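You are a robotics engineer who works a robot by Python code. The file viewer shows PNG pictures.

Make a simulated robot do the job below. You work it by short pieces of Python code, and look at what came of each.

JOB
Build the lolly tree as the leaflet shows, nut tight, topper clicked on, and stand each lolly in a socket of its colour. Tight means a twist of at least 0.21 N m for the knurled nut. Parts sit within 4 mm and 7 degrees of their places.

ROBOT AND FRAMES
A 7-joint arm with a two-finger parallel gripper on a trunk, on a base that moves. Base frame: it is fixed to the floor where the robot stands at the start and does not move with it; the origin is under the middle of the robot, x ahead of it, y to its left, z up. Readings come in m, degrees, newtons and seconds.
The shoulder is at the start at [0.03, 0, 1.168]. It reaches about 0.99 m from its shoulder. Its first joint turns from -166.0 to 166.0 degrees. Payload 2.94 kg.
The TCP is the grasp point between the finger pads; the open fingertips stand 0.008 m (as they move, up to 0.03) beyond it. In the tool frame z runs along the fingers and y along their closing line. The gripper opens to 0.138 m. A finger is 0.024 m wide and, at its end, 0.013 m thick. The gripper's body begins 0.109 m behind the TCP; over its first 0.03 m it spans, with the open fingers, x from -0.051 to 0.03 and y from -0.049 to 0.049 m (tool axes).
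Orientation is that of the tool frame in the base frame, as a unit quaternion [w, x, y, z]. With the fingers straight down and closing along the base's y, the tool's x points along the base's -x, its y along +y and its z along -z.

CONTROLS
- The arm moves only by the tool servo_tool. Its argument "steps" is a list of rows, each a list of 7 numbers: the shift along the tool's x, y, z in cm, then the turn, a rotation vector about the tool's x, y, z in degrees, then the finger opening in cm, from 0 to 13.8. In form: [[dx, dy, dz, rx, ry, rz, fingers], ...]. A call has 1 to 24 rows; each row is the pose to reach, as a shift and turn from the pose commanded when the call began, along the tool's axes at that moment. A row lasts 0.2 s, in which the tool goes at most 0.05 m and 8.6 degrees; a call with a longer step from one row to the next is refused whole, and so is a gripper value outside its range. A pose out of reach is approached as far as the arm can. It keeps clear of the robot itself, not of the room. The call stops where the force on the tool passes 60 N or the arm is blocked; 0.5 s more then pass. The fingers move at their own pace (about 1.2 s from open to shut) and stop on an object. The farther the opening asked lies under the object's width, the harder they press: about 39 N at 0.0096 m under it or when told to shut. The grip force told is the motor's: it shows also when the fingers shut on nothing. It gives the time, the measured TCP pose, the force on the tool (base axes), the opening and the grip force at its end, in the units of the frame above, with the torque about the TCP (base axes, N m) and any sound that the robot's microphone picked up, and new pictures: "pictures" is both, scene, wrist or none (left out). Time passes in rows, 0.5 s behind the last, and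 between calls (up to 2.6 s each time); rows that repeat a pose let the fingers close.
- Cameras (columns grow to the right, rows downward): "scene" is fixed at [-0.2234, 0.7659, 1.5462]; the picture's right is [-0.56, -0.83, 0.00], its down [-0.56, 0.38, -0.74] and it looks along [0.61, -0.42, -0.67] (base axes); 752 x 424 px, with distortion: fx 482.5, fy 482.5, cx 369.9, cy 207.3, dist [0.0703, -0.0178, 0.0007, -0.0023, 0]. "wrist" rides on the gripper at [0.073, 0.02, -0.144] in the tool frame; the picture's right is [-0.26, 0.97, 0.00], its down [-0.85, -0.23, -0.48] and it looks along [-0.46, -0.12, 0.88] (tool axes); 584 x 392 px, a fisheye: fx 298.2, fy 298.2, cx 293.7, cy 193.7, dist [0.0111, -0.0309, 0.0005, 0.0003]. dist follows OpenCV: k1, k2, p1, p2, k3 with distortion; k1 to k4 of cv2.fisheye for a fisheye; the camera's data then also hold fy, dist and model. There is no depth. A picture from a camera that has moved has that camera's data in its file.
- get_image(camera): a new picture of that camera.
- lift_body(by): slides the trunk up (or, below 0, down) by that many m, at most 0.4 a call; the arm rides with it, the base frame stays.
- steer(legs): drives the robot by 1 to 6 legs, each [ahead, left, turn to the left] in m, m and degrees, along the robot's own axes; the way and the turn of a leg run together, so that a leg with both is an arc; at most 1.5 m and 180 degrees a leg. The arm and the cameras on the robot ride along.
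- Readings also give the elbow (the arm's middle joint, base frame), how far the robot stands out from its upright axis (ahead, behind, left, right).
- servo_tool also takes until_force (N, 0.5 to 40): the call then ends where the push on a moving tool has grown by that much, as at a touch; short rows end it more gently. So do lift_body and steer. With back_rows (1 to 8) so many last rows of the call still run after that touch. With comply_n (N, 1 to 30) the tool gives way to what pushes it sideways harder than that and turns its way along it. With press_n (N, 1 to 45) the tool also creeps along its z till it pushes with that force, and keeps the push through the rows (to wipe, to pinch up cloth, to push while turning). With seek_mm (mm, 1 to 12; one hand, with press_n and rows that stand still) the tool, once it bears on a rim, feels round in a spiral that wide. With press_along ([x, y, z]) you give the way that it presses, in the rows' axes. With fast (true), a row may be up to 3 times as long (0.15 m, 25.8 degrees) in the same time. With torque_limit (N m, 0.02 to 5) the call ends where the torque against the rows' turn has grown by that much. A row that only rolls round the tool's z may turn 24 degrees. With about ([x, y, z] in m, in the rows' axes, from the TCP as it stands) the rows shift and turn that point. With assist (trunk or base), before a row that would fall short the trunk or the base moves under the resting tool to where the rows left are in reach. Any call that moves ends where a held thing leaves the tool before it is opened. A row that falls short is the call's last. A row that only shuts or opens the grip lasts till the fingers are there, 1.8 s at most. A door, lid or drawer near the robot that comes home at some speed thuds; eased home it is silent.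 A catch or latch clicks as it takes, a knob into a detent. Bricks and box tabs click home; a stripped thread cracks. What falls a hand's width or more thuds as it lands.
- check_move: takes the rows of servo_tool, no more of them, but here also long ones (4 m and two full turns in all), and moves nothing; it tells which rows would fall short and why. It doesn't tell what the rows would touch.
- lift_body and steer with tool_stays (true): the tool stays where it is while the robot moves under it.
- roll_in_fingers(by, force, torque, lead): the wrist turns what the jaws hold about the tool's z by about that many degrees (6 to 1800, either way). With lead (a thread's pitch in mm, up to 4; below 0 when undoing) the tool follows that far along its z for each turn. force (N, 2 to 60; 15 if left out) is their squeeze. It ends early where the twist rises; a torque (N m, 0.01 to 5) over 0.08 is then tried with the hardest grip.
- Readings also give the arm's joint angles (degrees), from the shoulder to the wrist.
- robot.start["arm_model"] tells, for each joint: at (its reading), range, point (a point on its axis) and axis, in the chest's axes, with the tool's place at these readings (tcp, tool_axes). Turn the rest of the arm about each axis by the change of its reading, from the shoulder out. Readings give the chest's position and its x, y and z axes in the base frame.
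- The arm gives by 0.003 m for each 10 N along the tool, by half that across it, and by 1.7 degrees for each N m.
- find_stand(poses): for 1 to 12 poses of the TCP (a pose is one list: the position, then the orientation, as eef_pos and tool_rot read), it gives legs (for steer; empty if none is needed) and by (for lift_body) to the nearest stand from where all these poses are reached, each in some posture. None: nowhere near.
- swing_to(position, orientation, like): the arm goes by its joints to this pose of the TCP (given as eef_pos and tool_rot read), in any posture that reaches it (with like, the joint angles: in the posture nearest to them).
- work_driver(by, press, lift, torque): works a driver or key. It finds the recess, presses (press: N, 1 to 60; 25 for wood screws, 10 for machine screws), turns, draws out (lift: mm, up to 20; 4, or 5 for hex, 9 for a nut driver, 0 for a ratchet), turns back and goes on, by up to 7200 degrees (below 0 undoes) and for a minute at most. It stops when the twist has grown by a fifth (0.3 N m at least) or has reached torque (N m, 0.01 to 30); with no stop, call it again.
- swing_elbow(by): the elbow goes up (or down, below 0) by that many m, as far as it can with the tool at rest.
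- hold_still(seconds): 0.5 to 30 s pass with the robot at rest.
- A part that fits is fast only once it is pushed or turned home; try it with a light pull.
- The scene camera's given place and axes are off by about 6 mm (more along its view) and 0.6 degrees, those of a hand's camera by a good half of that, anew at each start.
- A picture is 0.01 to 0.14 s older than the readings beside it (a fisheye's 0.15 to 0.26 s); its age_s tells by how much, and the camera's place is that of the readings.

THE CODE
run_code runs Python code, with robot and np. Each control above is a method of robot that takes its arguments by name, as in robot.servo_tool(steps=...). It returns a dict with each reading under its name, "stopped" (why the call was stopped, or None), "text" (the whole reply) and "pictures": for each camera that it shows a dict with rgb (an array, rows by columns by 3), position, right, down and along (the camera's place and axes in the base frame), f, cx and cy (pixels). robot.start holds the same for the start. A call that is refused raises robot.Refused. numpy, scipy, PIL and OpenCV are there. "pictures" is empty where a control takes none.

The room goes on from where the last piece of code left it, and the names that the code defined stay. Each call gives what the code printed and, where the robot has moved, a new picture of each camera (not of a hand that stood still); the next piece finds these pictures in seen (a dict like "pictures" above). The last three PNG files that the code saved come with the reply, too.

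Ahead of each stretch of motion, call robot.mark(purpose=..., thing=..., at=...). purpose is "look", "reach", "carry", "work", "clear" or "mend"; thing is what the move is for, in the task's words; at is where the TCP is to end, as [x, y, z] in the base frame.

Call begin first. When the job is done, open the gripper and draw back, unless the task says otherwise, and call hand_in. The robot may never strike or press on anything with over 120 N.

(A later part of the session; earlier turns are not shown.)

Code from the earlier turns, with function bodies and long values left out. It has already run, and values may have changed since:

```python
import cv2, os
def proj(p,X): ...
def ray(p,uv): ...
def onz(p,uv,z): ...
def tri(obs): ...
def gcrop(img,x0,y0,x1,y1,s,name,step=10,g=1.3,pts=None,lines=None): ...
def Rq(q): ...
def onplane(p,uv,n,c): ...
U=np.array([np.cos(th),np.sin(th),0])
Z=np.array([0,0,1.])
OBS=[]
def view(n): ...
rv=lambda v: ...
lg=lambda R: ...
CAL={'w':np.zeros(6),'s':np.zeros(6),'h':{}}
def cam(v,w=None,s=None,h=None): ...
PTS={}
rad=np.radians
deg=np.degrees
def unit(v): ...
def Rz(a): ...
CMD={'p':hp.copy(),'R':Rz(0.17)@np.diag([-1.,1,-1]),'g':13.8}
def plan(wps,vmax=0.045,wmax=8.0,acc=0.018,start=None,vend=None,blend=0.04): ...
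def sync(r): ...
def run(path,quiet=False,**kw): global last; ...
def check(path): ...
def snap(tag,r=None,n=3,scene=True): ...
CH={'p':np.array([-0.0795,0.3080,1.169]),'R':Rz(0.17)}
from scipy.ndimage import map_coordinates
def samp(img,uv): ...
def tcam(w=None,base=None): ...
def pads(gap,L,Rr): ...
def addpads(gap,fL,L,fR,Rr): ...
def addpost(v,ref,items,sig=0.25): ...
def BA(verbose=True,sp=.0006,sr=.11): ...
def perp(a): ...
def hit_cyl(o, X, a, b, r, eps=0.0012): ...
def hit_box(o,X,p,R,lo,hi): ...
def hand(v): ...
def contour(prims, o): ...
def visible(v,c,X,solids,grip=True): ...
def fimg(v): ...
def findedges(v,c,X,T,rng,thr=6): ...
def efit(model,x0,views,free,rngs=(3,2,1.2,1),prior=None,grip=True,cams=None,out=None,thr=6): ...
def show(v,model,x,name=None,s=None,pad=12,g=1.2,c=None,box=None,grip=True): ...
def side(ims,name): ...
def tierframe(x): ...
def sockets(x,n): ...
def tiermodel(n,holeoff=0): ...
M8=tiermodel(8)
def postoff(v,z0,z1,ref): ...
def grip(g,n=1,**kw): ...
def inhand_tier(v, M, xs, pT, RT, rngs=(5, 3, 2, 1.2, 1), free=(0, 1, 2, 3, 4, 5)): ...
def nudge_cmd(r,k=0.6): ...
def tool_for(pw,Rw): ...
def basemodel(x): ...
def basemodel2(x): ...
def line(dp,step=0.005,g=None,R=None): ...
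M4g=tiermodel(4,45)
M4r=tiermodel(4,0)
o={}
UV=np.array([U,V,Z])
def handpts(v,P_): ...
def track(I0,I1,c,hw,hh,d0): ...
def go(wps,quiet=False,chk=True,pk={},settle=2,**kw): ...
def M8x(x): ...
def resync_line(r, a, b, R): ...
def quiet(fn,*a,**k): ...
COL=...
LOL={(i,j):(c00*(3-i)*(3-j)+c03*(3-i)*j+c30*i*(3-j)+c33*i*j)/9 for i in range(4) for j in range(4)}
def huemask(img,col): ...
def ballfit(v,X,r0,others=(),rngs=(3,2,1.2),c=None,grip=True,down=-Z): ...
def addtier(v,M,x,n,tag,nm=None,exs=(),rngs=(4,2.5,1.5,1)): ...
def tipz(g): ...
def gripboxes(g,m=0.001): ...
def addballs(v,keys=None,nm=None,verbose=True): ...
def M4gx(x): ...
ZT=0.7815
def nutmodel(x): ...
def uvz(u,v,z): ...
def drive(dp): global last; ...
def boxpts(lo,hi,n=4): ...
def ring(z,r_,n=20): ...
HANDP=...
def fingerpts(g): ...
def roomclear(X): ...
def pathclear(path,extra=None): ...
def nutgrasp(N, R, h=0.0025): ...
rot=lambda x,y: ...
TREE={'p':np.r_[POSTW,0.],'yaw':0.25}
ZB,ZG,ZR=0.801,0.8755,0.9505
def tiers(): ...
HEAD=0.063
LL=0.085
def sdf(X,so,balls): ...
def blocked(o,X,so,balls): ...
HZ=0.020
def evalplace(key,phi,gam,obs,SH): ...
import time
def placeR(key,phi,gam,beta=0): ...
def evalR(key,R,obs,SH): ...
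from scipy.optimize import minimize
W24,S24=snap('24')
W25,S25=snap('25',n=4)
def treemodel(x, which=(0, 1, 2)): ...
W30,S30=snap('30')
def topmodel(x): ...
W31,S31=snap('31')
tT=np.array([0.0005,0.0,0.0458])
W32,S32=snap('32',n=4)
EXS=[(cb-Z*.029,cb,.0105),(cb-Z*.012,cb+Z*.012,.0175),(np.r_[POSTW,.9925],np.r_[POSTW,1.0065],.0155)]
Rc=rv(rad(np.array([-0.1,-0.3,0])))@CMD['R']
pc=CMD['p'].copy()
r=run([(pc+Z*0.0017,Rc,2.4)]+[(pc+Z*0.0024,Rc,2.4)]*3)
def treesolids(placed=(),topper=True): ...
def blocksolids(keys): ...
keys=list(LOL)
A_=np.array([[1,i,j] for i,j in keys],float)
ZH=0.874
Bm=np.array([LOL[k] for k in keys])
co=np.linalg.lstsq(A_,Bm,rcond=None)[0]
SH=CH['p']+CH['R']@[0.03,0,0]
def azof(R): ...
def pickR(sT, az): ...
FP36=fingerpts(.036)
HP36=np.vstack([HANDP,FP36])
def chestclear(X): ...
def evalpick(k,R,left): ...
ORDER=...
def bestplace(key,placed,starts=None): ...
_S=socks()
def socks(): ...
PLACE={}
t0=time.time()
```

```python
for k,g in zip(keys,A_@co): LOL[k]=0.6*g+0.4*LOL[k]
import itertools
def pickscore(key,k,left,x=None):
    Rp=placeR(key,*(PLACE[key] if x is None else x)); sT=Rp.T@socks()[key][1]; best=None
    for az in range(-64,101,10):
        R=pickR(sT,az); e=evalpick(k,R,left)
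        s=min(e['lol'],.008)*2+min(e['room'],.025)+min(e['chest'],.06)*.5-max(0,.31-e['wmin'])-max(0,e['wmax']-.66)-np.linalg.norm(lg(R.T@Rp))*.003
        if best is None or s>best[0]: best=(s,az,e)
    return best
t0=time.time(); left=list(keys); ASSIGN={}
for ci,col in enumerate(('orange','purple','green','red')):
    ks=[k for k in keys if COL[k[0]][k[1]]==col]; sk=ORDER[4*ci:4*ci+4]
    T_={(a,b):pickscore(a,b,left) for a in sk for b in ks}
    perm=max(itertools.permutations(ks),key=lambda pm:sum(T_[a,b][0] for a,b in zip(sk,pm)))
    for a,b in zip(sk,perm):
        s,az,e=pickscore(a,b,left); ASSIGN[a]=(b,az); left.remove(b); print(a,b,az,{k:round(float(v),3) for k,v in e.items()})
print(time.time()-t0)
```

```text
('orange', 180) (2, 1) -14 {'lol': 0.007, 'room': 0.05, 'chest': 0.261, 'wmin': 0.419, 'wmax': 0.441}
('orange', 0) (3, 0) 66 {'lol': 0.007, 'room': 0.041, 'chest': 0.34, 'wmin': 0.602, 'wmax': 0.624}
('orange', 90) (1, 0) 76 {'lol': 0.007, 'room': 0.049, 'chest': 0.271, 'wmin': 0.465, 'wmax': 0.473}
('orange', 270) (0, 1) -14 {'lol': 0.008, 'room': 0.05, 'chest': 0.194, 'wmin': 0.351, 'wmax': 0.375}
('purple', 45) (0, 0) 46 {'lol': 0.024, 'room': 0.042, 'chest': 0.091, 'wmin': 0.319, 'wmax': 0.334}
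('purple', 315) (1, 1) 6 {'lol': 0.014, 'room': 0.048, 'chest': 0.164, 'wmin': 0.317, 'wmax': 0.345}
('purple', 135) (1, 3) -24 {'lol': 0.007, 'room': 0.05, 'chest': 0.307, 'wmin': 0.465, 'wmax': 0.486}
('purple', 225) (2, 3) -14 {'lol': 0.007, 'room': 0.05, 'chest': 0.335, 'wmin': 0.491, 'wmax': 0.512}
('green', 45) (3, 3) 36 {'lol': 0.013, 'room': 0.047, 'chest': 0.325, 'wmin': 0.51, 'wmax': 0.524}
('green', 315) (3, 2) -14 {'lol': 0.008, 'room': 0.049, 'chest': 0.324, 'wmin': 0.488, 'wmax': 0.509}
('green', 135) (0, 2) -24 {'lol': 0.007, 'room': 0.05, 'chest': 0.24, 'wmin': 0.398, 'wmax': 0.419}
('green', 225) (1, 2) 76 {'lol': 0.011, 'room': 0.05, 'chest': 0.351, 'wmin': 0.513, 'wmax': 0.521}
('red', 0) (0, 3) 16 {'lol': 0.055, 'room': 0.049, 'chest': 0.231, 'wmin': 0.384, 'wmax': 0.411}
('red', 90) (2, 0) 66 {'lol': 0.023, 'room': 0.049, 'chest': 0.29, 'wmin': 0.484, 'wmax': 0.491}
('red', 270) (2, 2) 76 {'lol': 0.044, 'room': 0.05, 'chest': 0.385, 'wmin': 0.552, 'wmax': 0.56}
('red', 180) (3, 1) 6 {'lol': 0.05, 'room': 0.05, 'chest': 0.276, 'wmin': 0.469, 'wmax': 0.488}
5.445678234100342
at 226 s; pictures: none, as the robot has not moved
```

```python
LEFT=list(keys); PLACED=[]
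_fp={}
def handcloud(g):
    g=round(g*5)/5
    if g not in _fp: _fp[g]=np.vstack([HANDP,fingerpts(g/100)])
    return _fp[g]
def dense(path,start):
    out=[]; prev=start
    for q in path:
        n=max(1,int(np.ceil(np.linalg.norm(q[0]-prev[0])/.016))); d=lg(prev[1].T@q[1])
        out+=[(prev[0]+(q[0]-prev[0])*(i+1)/n,prev[1]@rv(d*(i+1)/n),q[2]) for i in range(n)]; prev=q
    return out
def poseclear(p,R,g,obsT,obsB,sT=None):
    X=handcloud(max(g,2.5))@R.T+p; d={}
    rc=roomclear(X); rc['table']-=.03; d['room']=min(rc.values()); d['chest']=chestclear(X[::3])
    nt=(np.linalg.norm(X[:,:2]-TREE['p'][:2],axis=1)<.16)&(X[:,2]<1.11); d['tree']=sdf(X[nt],*obsT).min() if nt.any() else .05
    nb=(np.linalg.norm(X[:,:2]-[.418,.226],axis=1)<.17)&(X[:,2]<.94); d['lol']=sdf(X[nb],*obsB).min() if nb.any() and obsB[0] else .05
    if sT is not None:
        Y=p+R@[0,0,HZ]-np.linspace(.012,LL,8)[:,None]*(R@sT); rr=np.array([.008,.008]+[.002]*6)
        d['stick']=min((sdf(Y,obsT[0]+obsB[0],obsT[1]+obsB[1])-rr).min(),roomclear(Y)['leaf'],roomclear(Y)['wall'])
    w_=np.linalg.norm(p-.272*R[:,2]-SH); d['wmin']=w_; d['wmax']=-w_
    return d
def pathinfo(path,start,sT=None,skip=None,ends=(0,0)):
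    obsT=treesolids(PLACED); obsB=blocksolids([k for k in LEFT if k!=skip]); D=dense(path,start); out={}
    for q in D:
        if np.linalg.norm(q[0]-start[0])<ends[0] or np.linalg.norm(q[0]-path[-1][0])<ends[1]: continue
        for k,v in poseclear(*q,obsT,obsB,sT).items(): out[k]=round(min(out.get(k,9),float(v)),4)
    out['wmax']=-out['wmax']; return out
def slerp(Ra,Rb,s): return Ra@rv(lg(Ra.T@Rb)*s)
def route(first,lastw,sT=None,skip=None,ends=(0.03,0.03),need=.015,start=None,pk={}):
    """first, lastw: lists of fixed waypoints; tries direct, then one or two raised way points"""
    start=start or (CMD['p'],CMD['R'],CMD['g']); a,b=first[-1],lastw[0]; cands=[[]]
    for s in(.25,.5,.75):
        for du,dz in((0,.03),(-.04,0),(-.04,.04),(0,.07),(-.08,.03),(0,.11),(-.05,.09),(0.04,0.04)):
            cands.append([(a[0]+(b[0]-a[0])*s+U*du+Z*dz,slerp(a[1],b[1],s),b[2])])
    for du,dz in((0,.04),(0,.08),(-.05,.05),(0,.12)):
        for s1,s2 in((.1,.5),(.5,.9),(.2,.8)):
            cands.append([(a[0]+(b[0]-a[0])*s+U*du+Z*dz,slerp(a[1],b[1],s),b[2]) for s in(s1,s2)])
    def length(c): W=[a]+c+[b]; return sum(np.linalg.norm(y[0]-x[0]) for x,y in zip(W,W[1:]))+.01*len(c)
    cands.sort(key=length); best=None
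    for c in cands:
        w=first+c+lastw; path=plan(w,start=start,**pk); e=pathinfo(path,start,sT,skip,ends)
        m=min(e['room'],e['tree'],e['lol']+.006,e.get('stick',1)+.003,e['chest']-.02,e['wmin']-.27,.71-e['wmax'])
        if best is None or m>best[0]: best=(m,w,e)
        if m>=need: break
    print('route',len(best[1]),best[2]); return best[1]
GO=3.4
def pickpose(key):
    k,az=ASSIGN[key]; Rp=placeR(key,*PLACE[key]); sT=Rp.T@socks()[key][1]; R=pickR(sT,az); return k,LOL[k]-R[:,2]*HZ,R,sT,Rp
key=ORDER[0]; k,pk_,Rk,sT,Rp=pickpose(key)
robot.mark(purpose='clear',thing='topper',at=(CMD['p']+Z*0.05).tolist())
r=run([(CMD['p']-Z*0.0014,CMD['R'],4.8)])
CMD['p']=CMD['p']+[-0.002,0.0005,0]
w=route([(CMD['p']+Z*0.042,CMD['R'],4.8)],[(pk_-Rk[:,2]*.085,Rk,GO),(pk_-Rk[:,2]*.035,Rk,GO)],skip=k,ends=(0.04,0.0))
robot.mark(purpose='reach',thing='orange lolly',at=pk_.tolist())
r=go(w)
W35,S35=snap('35'); p,R=hand(W35); print((p-CMD['p'])*1e3,deg(lg(R@CMD['R'].T)))
def seeheads(v,ks,r0=.0125):
    out={}
    for q in ks:
        o_=ballfit(v,LOL[q],r0,[(LOL[j],.0125) for j in LEFT if j!=q],rngs=(5,3,1.5,1.2))
        if o_ and o_[2]>=26 and o_[3]<.35: out[q]=(onz(cam(v),o_[0],ZH)-LOL[q],o_[1])
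    return out
for q,(d,rr) in seeheads(W35,LEFT).items(): print(q,d[:2]*1e3,round(rr*1e3,2))
gcrop(W35['rgb'],150,20,450,260,4,'a.png',20,1.2,pts=proj(cam(W35),[LOL[q] for q in LEFT]))
```

```text
t 226.6 stop None | pos [0.5002, 0.6859, 1.0574] err mm [-0.1  1.2  0.6] deg [-0.01  0.28 -0.04] | F [0.5, 0.5, 0.6] T [0.0, 0.0, -0.01] | gap 0.0484 0.0 | q [-25.8, 51.2, 8.3, 51.1, -6.7, 78.1, 7.3] | chest z 1.1701
   >> joints allow a turn about the tool's z of: [180.0, -190.0]
route 5 {'room': 0.0724, 'chest': 0.247, 'tree': 0.0156, 'lol': 0.014, 'wmin': 0.4155, 'wmax': 0.6696}
t 230.5 stop None | pos [0.3937, 0.1953, 0.9271] err mm [ 0.7 -0.3 -0. ] deg [-0.05  0.08  0.44] | F [0.4, 0.7, -0.3] T [0.0, 0.01, -0.02] | gap 0.0336 0.0 | q [19.6, 29.3, -2.0, 117.9, 8.9, 18.2, -15.6] | chest z 1.1701
   >> mean force: [0.27, -0.32, -0.21]
   >> joints allow a turn about the tool's z of: [240.0, -220.0]
[ 0.8471 -0.2179  0.9682] [-0.0441  0.1437  0.3808]
(0, 1) [-1.5441  1.6664] 12.94
(0, 2) [-1.781   1.0186] 12.44
(0, 3) [-1.7883  1.1199] 12.79
(1, 0) [-1.0392  1.9946] 12.73
(1, 1) [-1.0516  1.7019] 12.58
(1, 2) [-1.5019  1.7494] 12.93
(1, 3) [-2.0015  1.2268] 12.73
(2, 0) [-1.4805  1.9603] 12.74
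(2, 1) [-1.9083  1.7664] 12.88
(3, 0) [-0.8585  2.1271] 13.19
(3, 2) [-0.6547  1.9865] 12.91
at 231 s; pictures: scene, wrist, a.png
```

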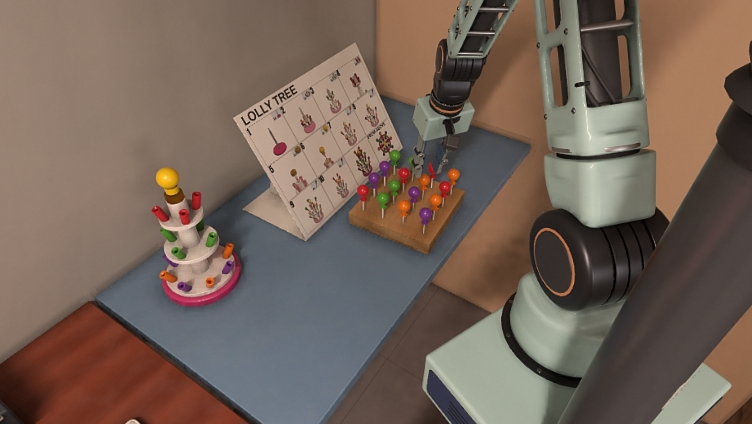

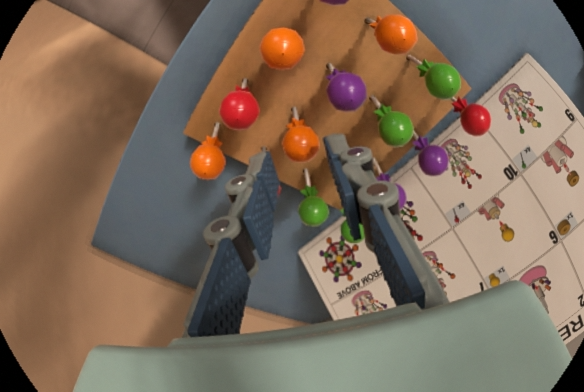

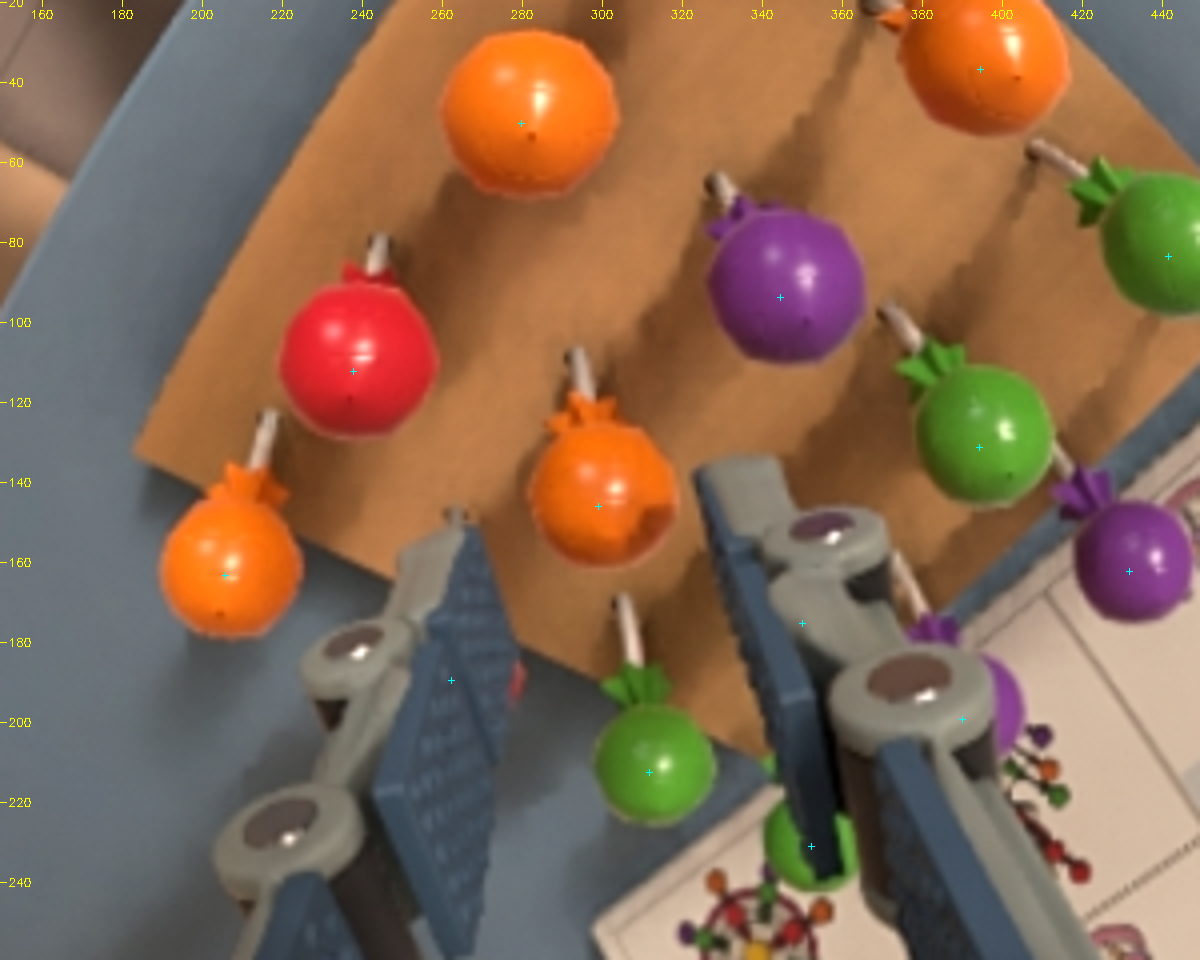

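```python
GC=1.9
def grasp(v,k,Rk):
    p,R=hand(v); sh=seeheads(v,[q for q in LEFT if np.linalg.norm(LOL[q]-LOL[k])<.08]); m=np.median([d for d,_ in sh.values()],0)
    d=0.6*sh[k][0]+0.4*m if k in sh else m; print('head offset mm',d*1e3,len(sh),k in sh)
    hT=R.T@(LOL[k]+d-p); target=np.array([0,0.0003,HZ]); pg=CMD['p']+CMD['R']@(hT-target); Rg=CMD['R']
    path=plan([(pg,Rg,GO)],vmax=0.03,acc=0.012); return run(path+[(pg,Rg,GO),(pg,Rg,GC),(pg,Rg,GC)])
r=grasp(W35,k,Rk)
W36,S36=snap('36'); p,R=hand(W36)
def lolmodel(x,L0=.028):
    # x: head centre (3), stick direction as tilt (2) from LDIR, visible length, stick radius, head radius
    c=np.array(x[:3]); e1,e2=perp(LDIR); a=unit(LDIR+rad(x[3])*e1+rad(x[4])*e2)
    return [('s',c,x[7],48),('y',c-a*x[5],c-a*L0,x[6],14)],[(c-a*.026,c,.008),(c-a*.008,c+a*.008,.0095)]+EXS
EXS=[]; LDIR=Z.copy(); c0=p+R@[0,0.0003,HZ]
xl=efit(lolmodel,[*c0,0,0,.060,.002,.0127],[W36],[0,1,3,4,6,7],rngs=(2.5,1.5,1),out=o); print(xl,o['sd'],R.T@(xl[:3]-p)*1e3)
show(W36,lolmodel,xl,'a.png',pad=30)
```

```text
head offset mm [-1.5656  1.8439 -0.    ] 7 True
t 232.3 stop None | pos [0.4012, 0.1949, 0.8928] err mm [ 1.7 -0.2  0.4] deg [-0.02  0.19  0.33] | F [-0.2, -0.4, -0.1] T [-0.01, -0.02, -0.02] | gap 0.0243 16.2 | q [20.1, 34.5, -1.0, 116.8, 9.4, 14.2, -16.0] | chest z 1.1701
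   >> mean force: [0.14, 0.0, 0.0]
   >> joints allow a turn about the tool's z of: [240.0, -220.0]
edges [43] med px 0.24
[  0.4064   0.1935   0.8737  37.1029 -16.5074   0.06     0.0026   0.0128] [0.0001 0.0001 0.     0.     0.     0.     0.     0.0001] [-0.2389  0.1667 20.0632]
at 232 s; pictures: scene, wrist, a.png
```

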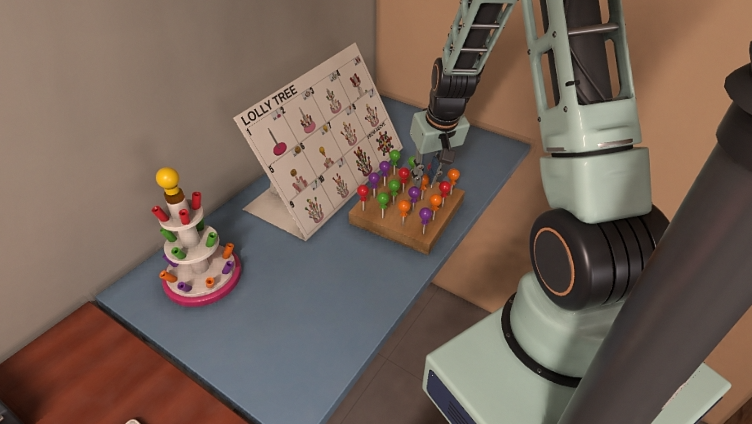

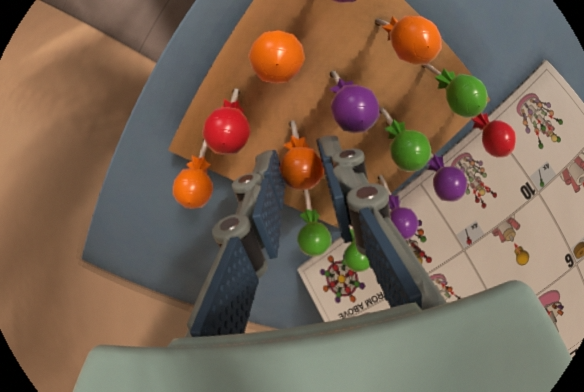

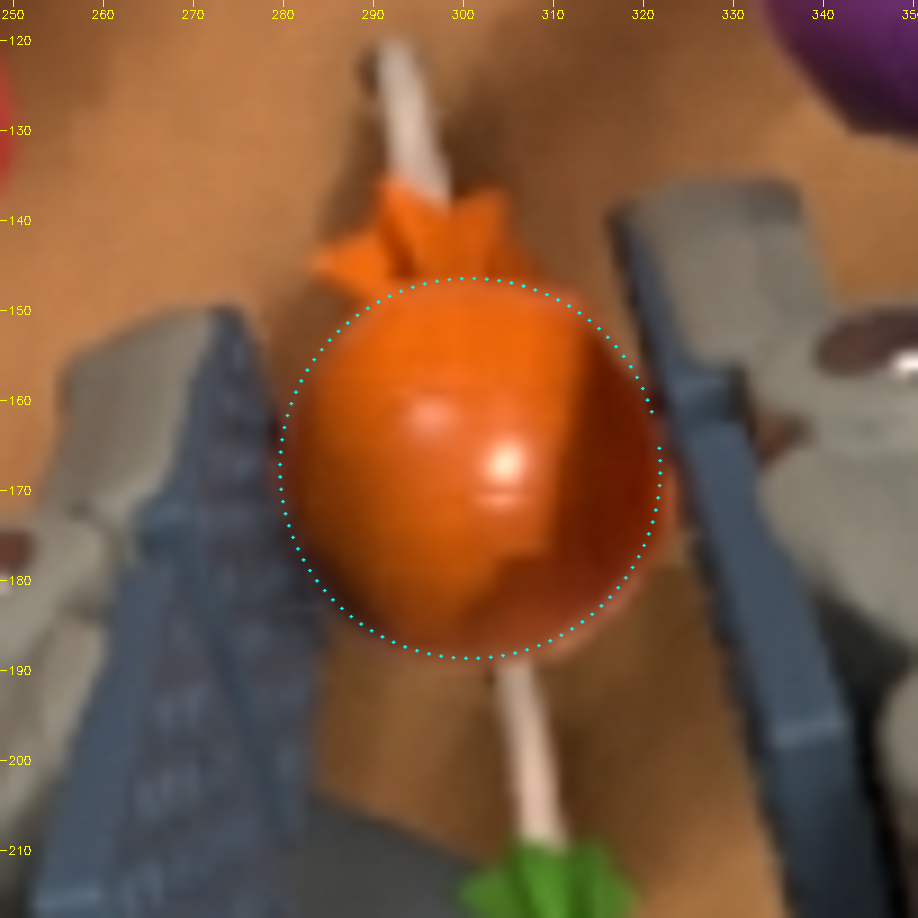

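```python
LL=0.090
def carry(key,k,sT,Rp,hT,above=0.010,need=.012):
    m,a=socks()[key]; pre=m+a*(LL+above)-Rp@hT; p0=CMD['p'].copy(); R0=CMD['R']
    robot.mark(purpose='carry',thing=key[0]+' lolly',at=(m+a*HEAD-Rp@hT).tolist())
    if k in LEFT: LEFT.remove(k)
    pk=dict(vmax=0.046,acc=0.014,blend=0.03)
    w=route([(p0+Z*0.125,R0,GC)],[(pre+a*0.04,Rp,GC),(pre,Rp,GC)],sT=sT,ends=(0.10,0.02),need=need,pk=pk)
    return go(w,pk=pk)
hT=np.array([-0.0002,0,0.020])
r=carry(key,k,sT,Rp,hT)
W37,S37=snap('37',n=4); p,R=hand(W37); print((p-CMD['p'])*1e3,deg(lg(R@CMD['R'].T)))
m,a=socks()[key]; hc=p+R@hT; tip=hc-R@sT*LL
side([gcrop(W37['rgb'],250,60,350,190,7,None,10,1.2,pts=proj(cam(W37),[m,tip,hc])),gcrop(S37['rgb'],185,215,260,300,10,None,10,1.2,pts=proj(cam(S37),[m,tip,hc]))],'a.png')
```

```text
route 3 {'room': 0.1161, 'chest': 0.1578, 'tree': 0.05, 'lol': 0.05, 'stick': 0.0106, 'wmin': 0.3235, 'wmax': 0.4358}
t 236.5 stop None | pos [0.3701, 0.682, 0.9373] err mm [-1.5 -0.2 -0.2] deg [-0.17  0.04  0.16] | F [-0.5, -0.6, 0.2] T [-0.03, 0.05, 0.01] | gap 0.0243 16.2 | q [-87.9, 44.6, -47.6, 125.4, -6.2, -9.9, 37.4] | chest z 1.1701
   >> mean force: [0.3, -0.28, -0.06]
   >> joints allow a turn about the tool's z of: [220.0, -180.0]
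[-0.8479 -0.8203  0.4903] [-0.1235  0.0722  0.1446]
at 237 s; pictures: scene, wrist, a.png
```

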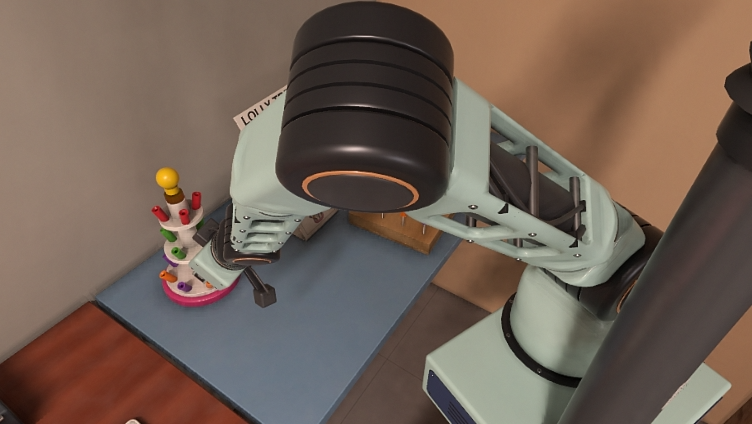

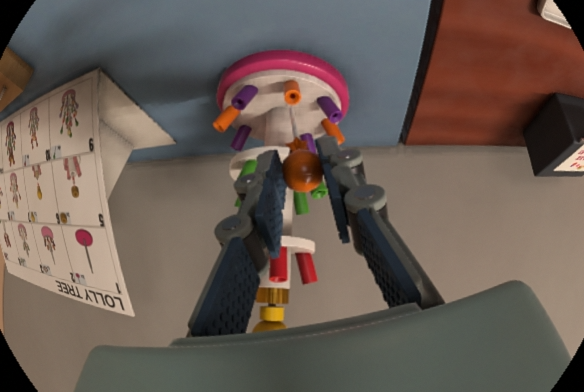

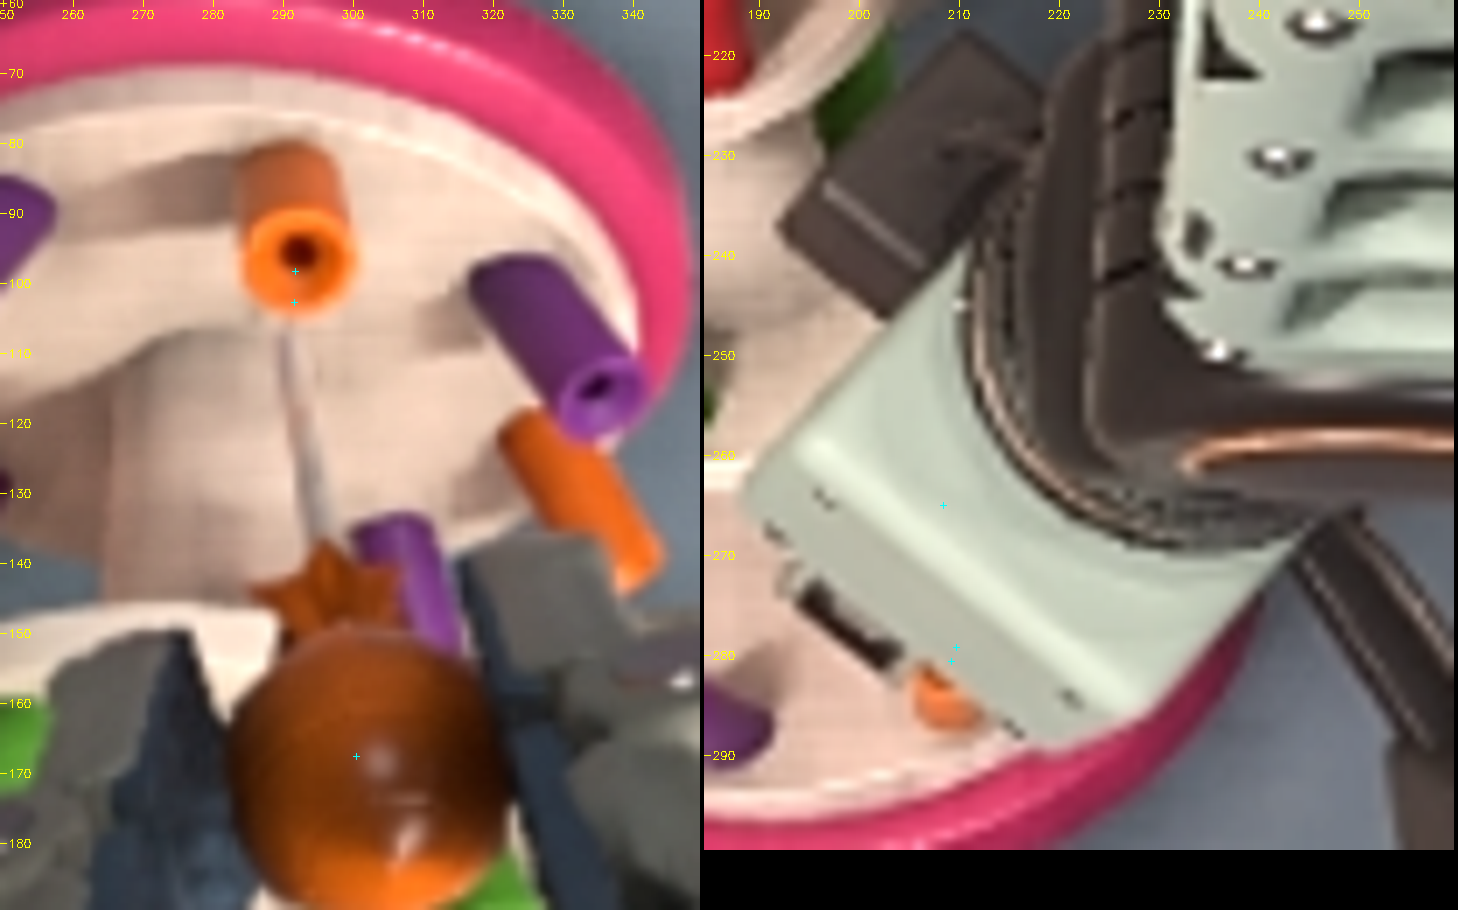

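```python
def headfit(v,hT0):
    p,R=hand(v); c=cam(v); X=p+R@hT0
    o_=ballfit(v,X,0.0127,rngs=(4,2.5,1.5,1.2),grip=False,down=-LDIR)
    d=ray(c,o_[0]); t=((X-c['position'])@d); Y=c['position']+d*t
    return Y,o_
def sticksearch(v,hc,a0,L,span=9,name=None):
    c=cam(v); d=unit(hc-c['position']); l=unit(np.cross(a0,d)); ts=np.linspace(.034,L-.004,40); best=None; F=fimg(v)
    def S(X): uv=proj(c,X.reshape(-1,3)); return np.stack([map_coordinates(f,[uv[:,1],uv[:,0]],order=3,mode='nearest',prefilter=False) for f in F],-1).reshape(X.shape[:-1]+(3,))
    off=np.arange(-.016,.01601,.0001); I=S(hc-ts[:,None,None]*a0+off[None,:,None]*l)
    G=np.zeros(I.shape[:2]); G[:,4:-4]=np.minimum(np.linalg.norm(I[:,8:]-I[:,:-8],axis=2),30)
    sc_={}
    for o0 in np.arange(-.001,.00101,.0002):
        for ang in np.arange(-span,span+.01,.1):
            j=np.round((o0+ts*np.tan(rad(ang))+.016)/.0001).astype(int)
            if j.min()<25 or j.max()>len(off)-26: continue
            i=np.arange(len(ts)); sc_[(o0,ang)]=np.sqrt(G[i,j-20]*G[i,j+20]).mean()*(1-.08*(o0/.001)**2)
    (o0,ang),s=max(sc_.items(),key=lambda kv:kv[1])
    a=unit(a0-l*np.tan(rad(ang))); base=hc+l*o0
    ts2=np.arange(.03,.115,.00025); off=np.arange(-.007,.00701,.00025); I2=S(base-ts2[:,None,None]*a+off[None,:,None]*l)
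    im=cv2.resize(np.clip(I2[::-1]*1.2,0,255).astype(np.uint8),None,fx=2.5,fy=2.5,interpolation=cv2.INTER_CUBIC); im=np.ascontiguousarray(np.pad(im,((0,0),(0,40),(0,0))))
    for t in np.arange(.04,.115,.005):
        y=int((ts2[-1]-t)/.00025*2.5); cv2.line(im,(135,y),(148,y),(255,255,0),1); cv2.putText(im,'%d'%round(t*1e3),(150,y+4),0,.4,(255,255,0),1)
    return base,a,s,im
def treefit(v,extra=(),free=(0,1)):
    global EXS
    so,balls=treesolids(PLACED); EXS=so[len(so)-2*len(PLACED)-2:]+[(c-Z*r_*.75,c+Z*r_*.75,r_*.9) for c,r_ in balls]+list(extra)
    o={}; x=quiet(efit,treemodel,np.array([*TREE['p'][:2],0,0,0,TREE['yaw']]),[v],list(free),rngs=(4,2.5,1.5,1),out=o); return x,o
LDIR=R@sT; hc,o_=headfit(W37,hT); print('head in tool',R.T@(hc-p)*1e3,o_)
base,a1,s,im=sticksearch(W37,hc,LDIR,0.088); print('stick turned',deg(np.arccos(a1@LDIR)),s,(base-hc)*1e3)
xt,o=treefit(W37,[(hc-a1*.026,hc+a1*.012,.0125)]); print('tree',xt,[len(d[2]) for d in o['dat']])
side([show(W37,treemodel,xt,s=5,box=(215,45,360,200)),im],'a.png')
```

```text
head in tool [-2.1443  0.5737 19.1868] (array([302.2117, 170.7489]), np.float64(0.012877984705809104), np.int64(46), np.float64(0.3833586350678038))
stick turned 1.1999999999999589 20.472114685005536 [ 0.1691 -0.5688  0.0888]
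tree [0.4959 0.685  0.     0.     0.     0.25  ] [406]
at 237 s; pictures: a.png
```

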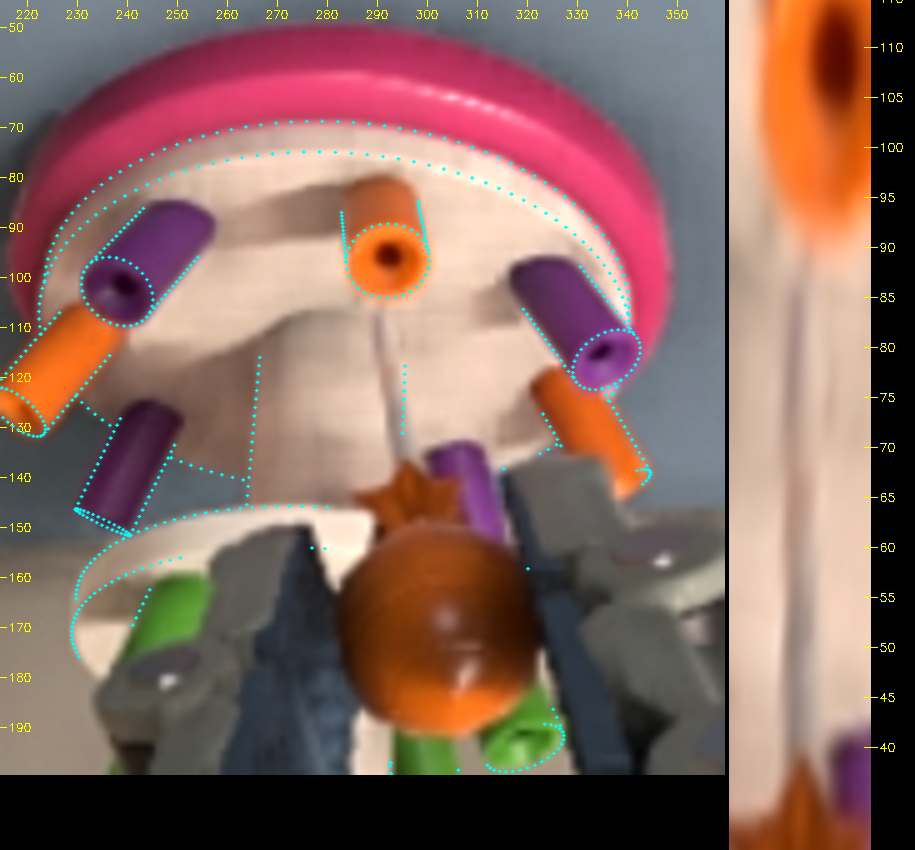

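```python
LL=0.086
def insert(v,key,xt,base,a1,depth=0.040,force=3.0,dtip=None):
    p,R=hand(v); m,a=socks()[key]; m=m+np.r_[xt[:2]-TREE['p'][:2],0]; tip=base-a1*LL if dtip is None else dtip
    h=(tip-m)@a; lat=(tip-m)-h*a; ax=np.cross(a1,a); print('tip above mouth %.1f mm, off axis'%(h*1e3),np.round(R.T@lat*1e3,1),'angle %.1f'%deg(np.linalg.norm(ax)))
    tT=R.T@(tip-p); Rn=rv(ax)@CMD['R']; t0=CMD['p']+CMD['R']@tT-lat
    ds=[min(0.004,h-0.004)]; 
    while ds[-1]<h+depth: ds.append(ds[-1]+0.004)
    path=[(t0-a*d-Rn@tT,Rn,GC) for d in ds]; a_=t0-Rn@tT
    r=run(path,until_force=force)
    if r['stopped']: resync_line(r,a_,a_-a,Rn)
    went=(p+(a_-v['cmd'][0])-np.array(r['eef_pos']))@a; print('depth of tip in socket %.1f mm'%((went-h)*1e3)); return r,went-h
r,dep=insert(W37,key,xt,base,a1)
W38,S38=snap('38')
gcrop(W38['rgb'],240,60,370,200,7,'a.png',10,1.2)
```

```text
tip above mouth 15.1 mm, off axis [-2.1 -3.1  0.6] angle 1.2
t 239.4 stop stopped in row 12: the force on the tool changed by as much as was asked; the commanded pose now lies on the row's line, as far along as the tool got | pos [0.3898, 0.6815, 0.8998] err mm [-5.7 -0.5 13. ] deg [-0.28  0.34  0.09] | F [1.0, 0.8, 1.0] T [-0.01, -0.04, 0.03] | gap 0.0242 15.9 | q [-82.3, 50.2, -43.7, 122.6, -9.7, -14.7, 42.1] | chest z 1.1699
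   >> joints allow a turn about the tool's z of: [290.0, -310.0]
   >> stopped in row 12: the force on the tool changed by as much as was asked; the commanded pose now lies on the row's line, as far along as the tool got
depth of tip in socket 27.6 mm
at 239 s; pictures: scene, wrist, a.png
```

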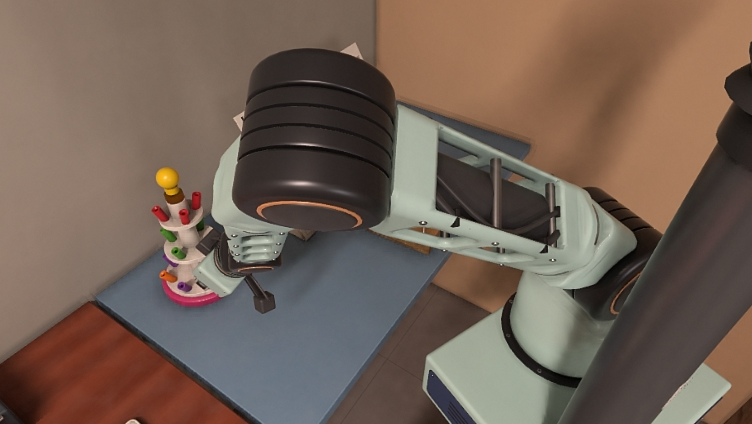

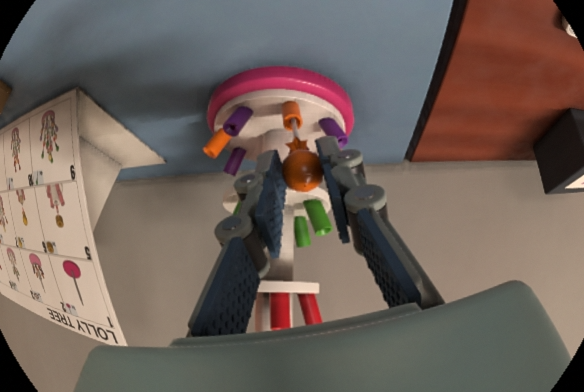

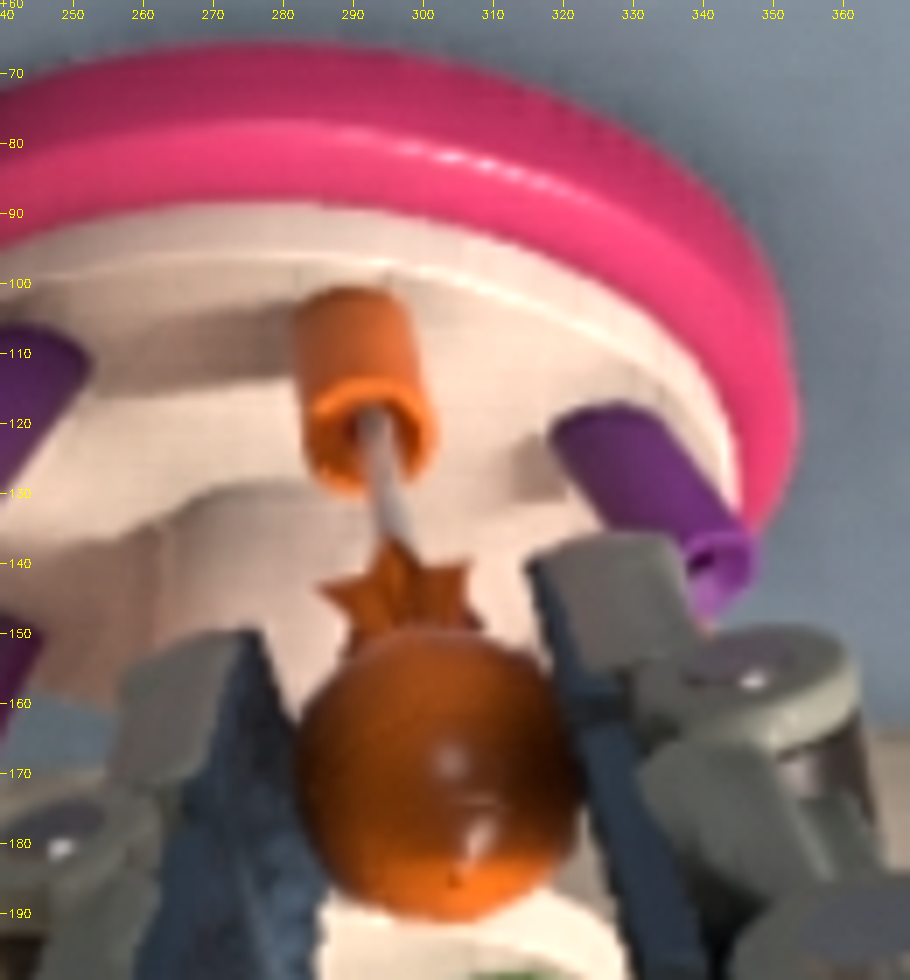

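```python
HEAD=0.058; HP36=np.vstack([HANDP,fingerpts(.034)])
def pickscore(key,k,left,x=None):
    Rp=placeR(key,*(PLACE[key] if x is None else x)); sT=Rp.T@socks()[key][1]; best=None
    for az in range(-64,101,5):
        R=pickR(sT,az); e=evalpick(k,R,left)
        s=min(e['lol'],.007)*3+min(e['room'],.025)+min(e['chest'],.08)*.5-max(0,.33-e['wmin'])-max(0,e['wmax']-.66)-np.linalg.norm(lg(R.T@Rp))*.004-abs(az-5)*2e-5
        if best is None or s>best[0]: best=(s,az,e)
    return best
def choose(key):
    col=key[0]; ks=[q for q in LEFT if COL[q[0]][q[1]]==col]; sk=[q for q in ORDER if q[0]==col and q not in PLACED]
    T_={(a,b):pickscore(a,b,LEFT) for a in sk for b in ks}
    perm=max(itertools.permutations(ks),key=lambda pm:sum(T_[a,b][0]*(1.5 if a==key else 1) for a,b in zip(sk,pm)))
    b=perm[sk.index(key)]; s,az,e=T_[key,b]; ASSIGN[key]=(b,az); print(key,b,az,{k:round(float(v),3) for k,v in e.items()})
def release_and_reach(done,nxt,back=0.05):
    global key,k,pk_,Rk,sT,Rp
    robot.mark(purpose='clear',thing=done[0]+' lolly',at=(CMD['p']-CMD['R'][:,2]*back).tolist())
    if CMD['g']<3: run([(CMD['p'],CMD['R'],GO)],quiet=True)
    if done not in PLACED: PLACED.append(done)
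    key=nxt; choose(key); k,pk_,Rk,sT,Rp=pickpose(key)
    w=route([(CMD['p']-CMD['R'][:,2]*back,CMD['R'],GO)],[(pk_-Rk[:,2]*.075,Rk,GO),(pk_-Rk[:,2]*.035,Rk,GO)],skip=k,ends=(0.028,0.0),need=.012,pk=dict(blend=.03))
    robot.mark(purpose='reach',thing=key[0]+' lolly',at=pk_.tolist())
    return go(w,pk=dict(blend=.03))
x,e=bestplace(('orange',0),[('orange',180)],[PLACE[('orange',0)]]); PLACE[('orange',0)]=x; print(np.round(x),{k:round(float(v),3) for k,v in e.items()})
r=release_and_reach(('orange',180),('orange',0))
W39,S39=snap('39')
def seated(v,keys_=None):
    S=socks(); out={}
    for q in keys_ or PLACED:
        m,a=S[q]; X=m+a*HEAD; o_=ballfit(v,X,.0127,rngs=(3,2,1.2),down=-a)
        if o_: out[q]=(np.round(o_[0]-proj(cam(v),X)[0],1).tolist(),int(o_[2]))
    return out
print(seated(S39))
side([gcrop(S39['rgb'],140,155,260,315,5,None,20,1.2,pts=proj(cam(S39),[socks()[q][0]+socks()[q][1]*HEAD for q in PLACED])),gcrop(W39['rgb'],170,30,430,260,3,None,20,1.2,pts=proj(cam(W39),[LOL[q] for q in LEFT]))],'a.png')
```

```text
[-139.   43.   17.] {'wmax': 0.669, 'wmin': 0.654, 'room': 0.016, 'tree': 0.015, 'vis': 1.0, 'tilt': 27.653, 'azy': 20.225, 'ys': 11.756}
('orange', 0) (3, 0) 66 {'lol': 0.007, 'room': 0.041, 'chest': 0.341, 'wmin': 0.602, 'wmax': 0.623}
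route 3 {'room': 0.0668, 'chest': 0.1218, 'tree': 0.0218, 'lol': 0.0229, 'wmin': 0.2832, 'wmax': 0.6254}
t 244.1 stop None | pos [0.3774, 0.0888, 0.9159] err mm [0.8 0.4 1.8] deg [-0.14 -0.04  0.06] | F [0.1, 0.8, -0.3] T [0.01, -0.01, 0.03] | gap 0.0345 0.0 | q [23.6, 70.6, -47.3, 70.4, -110.2, -100.5, 39.3] | chest z 1.1715
   >> mean force: [0.1, 0.6, -0.05]
   >> joints allow a turn about the tool's z of: [130.0, -220.0]
{('orange', 180): ([1.3, 2.7], 47)}
at 244 s; pictures: scene, wrist, a.png
```

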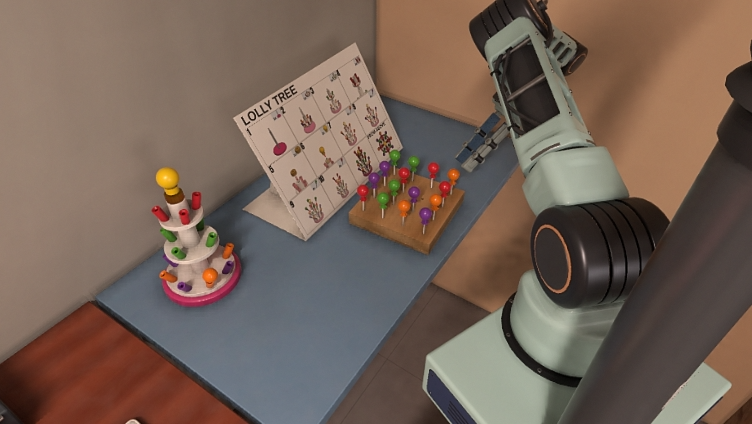

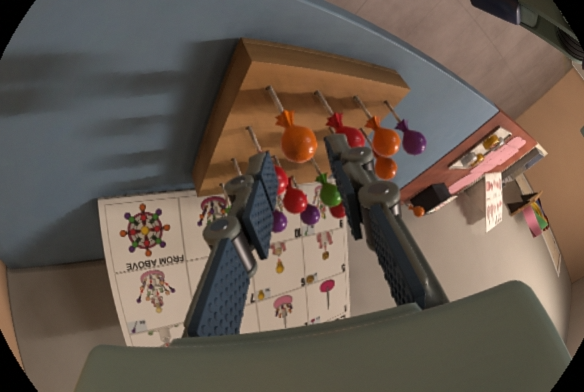

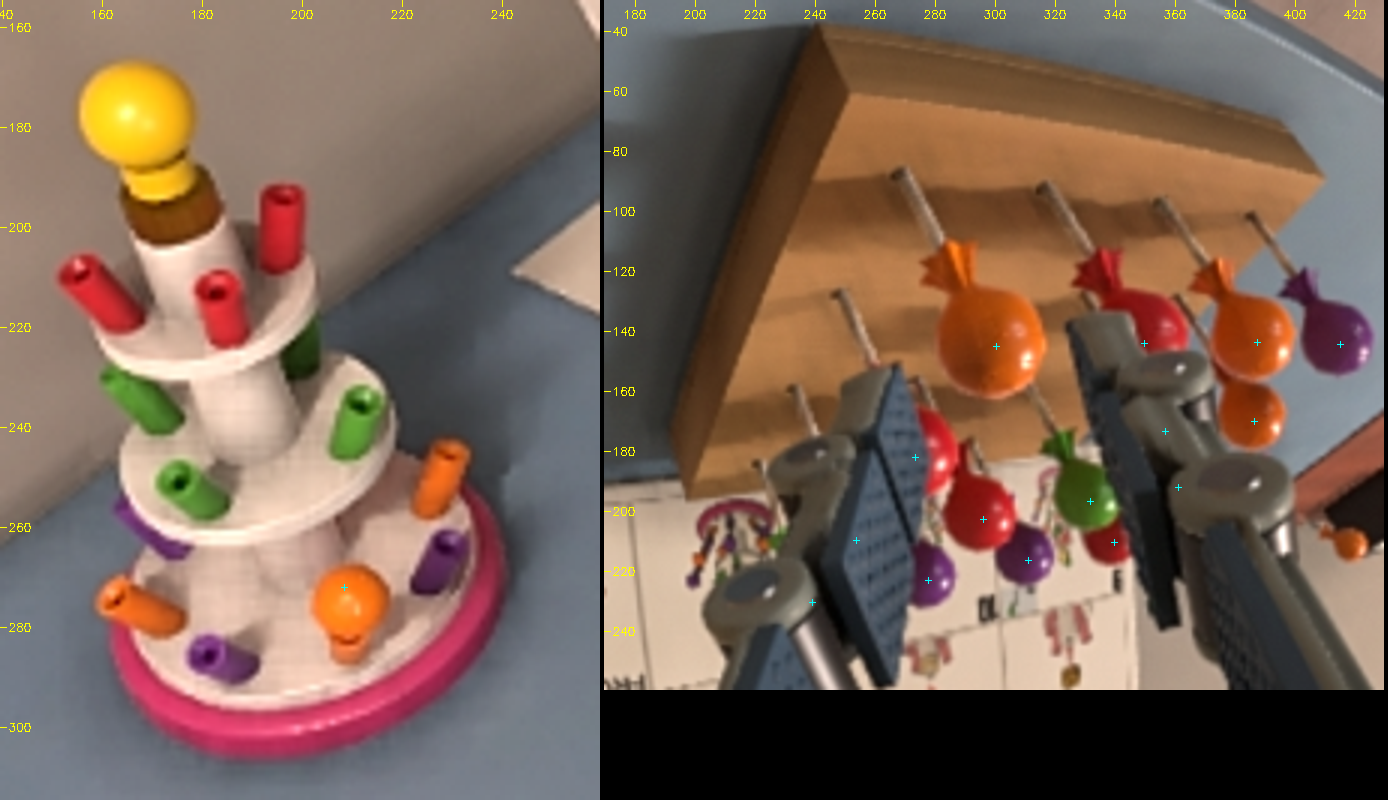

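```python
m,a=socks()[('orange',180)]; Xg=m+a*HEAD+[-.004,-.001,-.003]
oa=ballfit(S39,Xg,.0127,rngs=(3,2,1.2),down=-a); ob2=ballfit(W39,onplane(cam(W39),(419,211),[0,1,0],Xg[1]),.0127,rngs=(3,2,1.2),down=-a,grip=False)
X,e=tri([(cam(S39),oa[0]),(cam(W39),ob2[0])]); print(X,e,'along',(X-m)@a,'off',(X-m)-a*((X-m)@a))
def seeheads(v,ks,r0=.0127):
    out={}; c=cam(v)
    for q in ks:
        o_=ballfit(v,LOL[q],r0,[(LOL[j],.0125) for j in LEFT if j!=q],rngs=(5,3,1.5,1.2))
        if o_ and o_[2]>=24 and o_[3]<.4: d=ray(c,o_[0]); out[q]=(c['position']+d*((LOL[q]-c['position'])@d)-LOL[q],o_[1])
    return out
GC=1.7
pl=LOL[k]-Rk[:,2]*HZ; m,a=socks()[key]; pre=m+a*(LL+.01)-Rp@hT
print(check(plan([(pl,Rk,GO),(pl+Z*.125,Rk,GO),(pre+a*.04+[-.05,-.1,.05],Rp,GO),(pre,Rp,GO)])))
```

```text
[0.4001 0.6845 0.88  ] [array([0.5, 1. ]), array([-0.3,  0.8])] along 0.05513501082294833 off [-0.0059 -0.0002 -0.0032]
every row is in reach
at 244 s; pictures: scene, wrist
```

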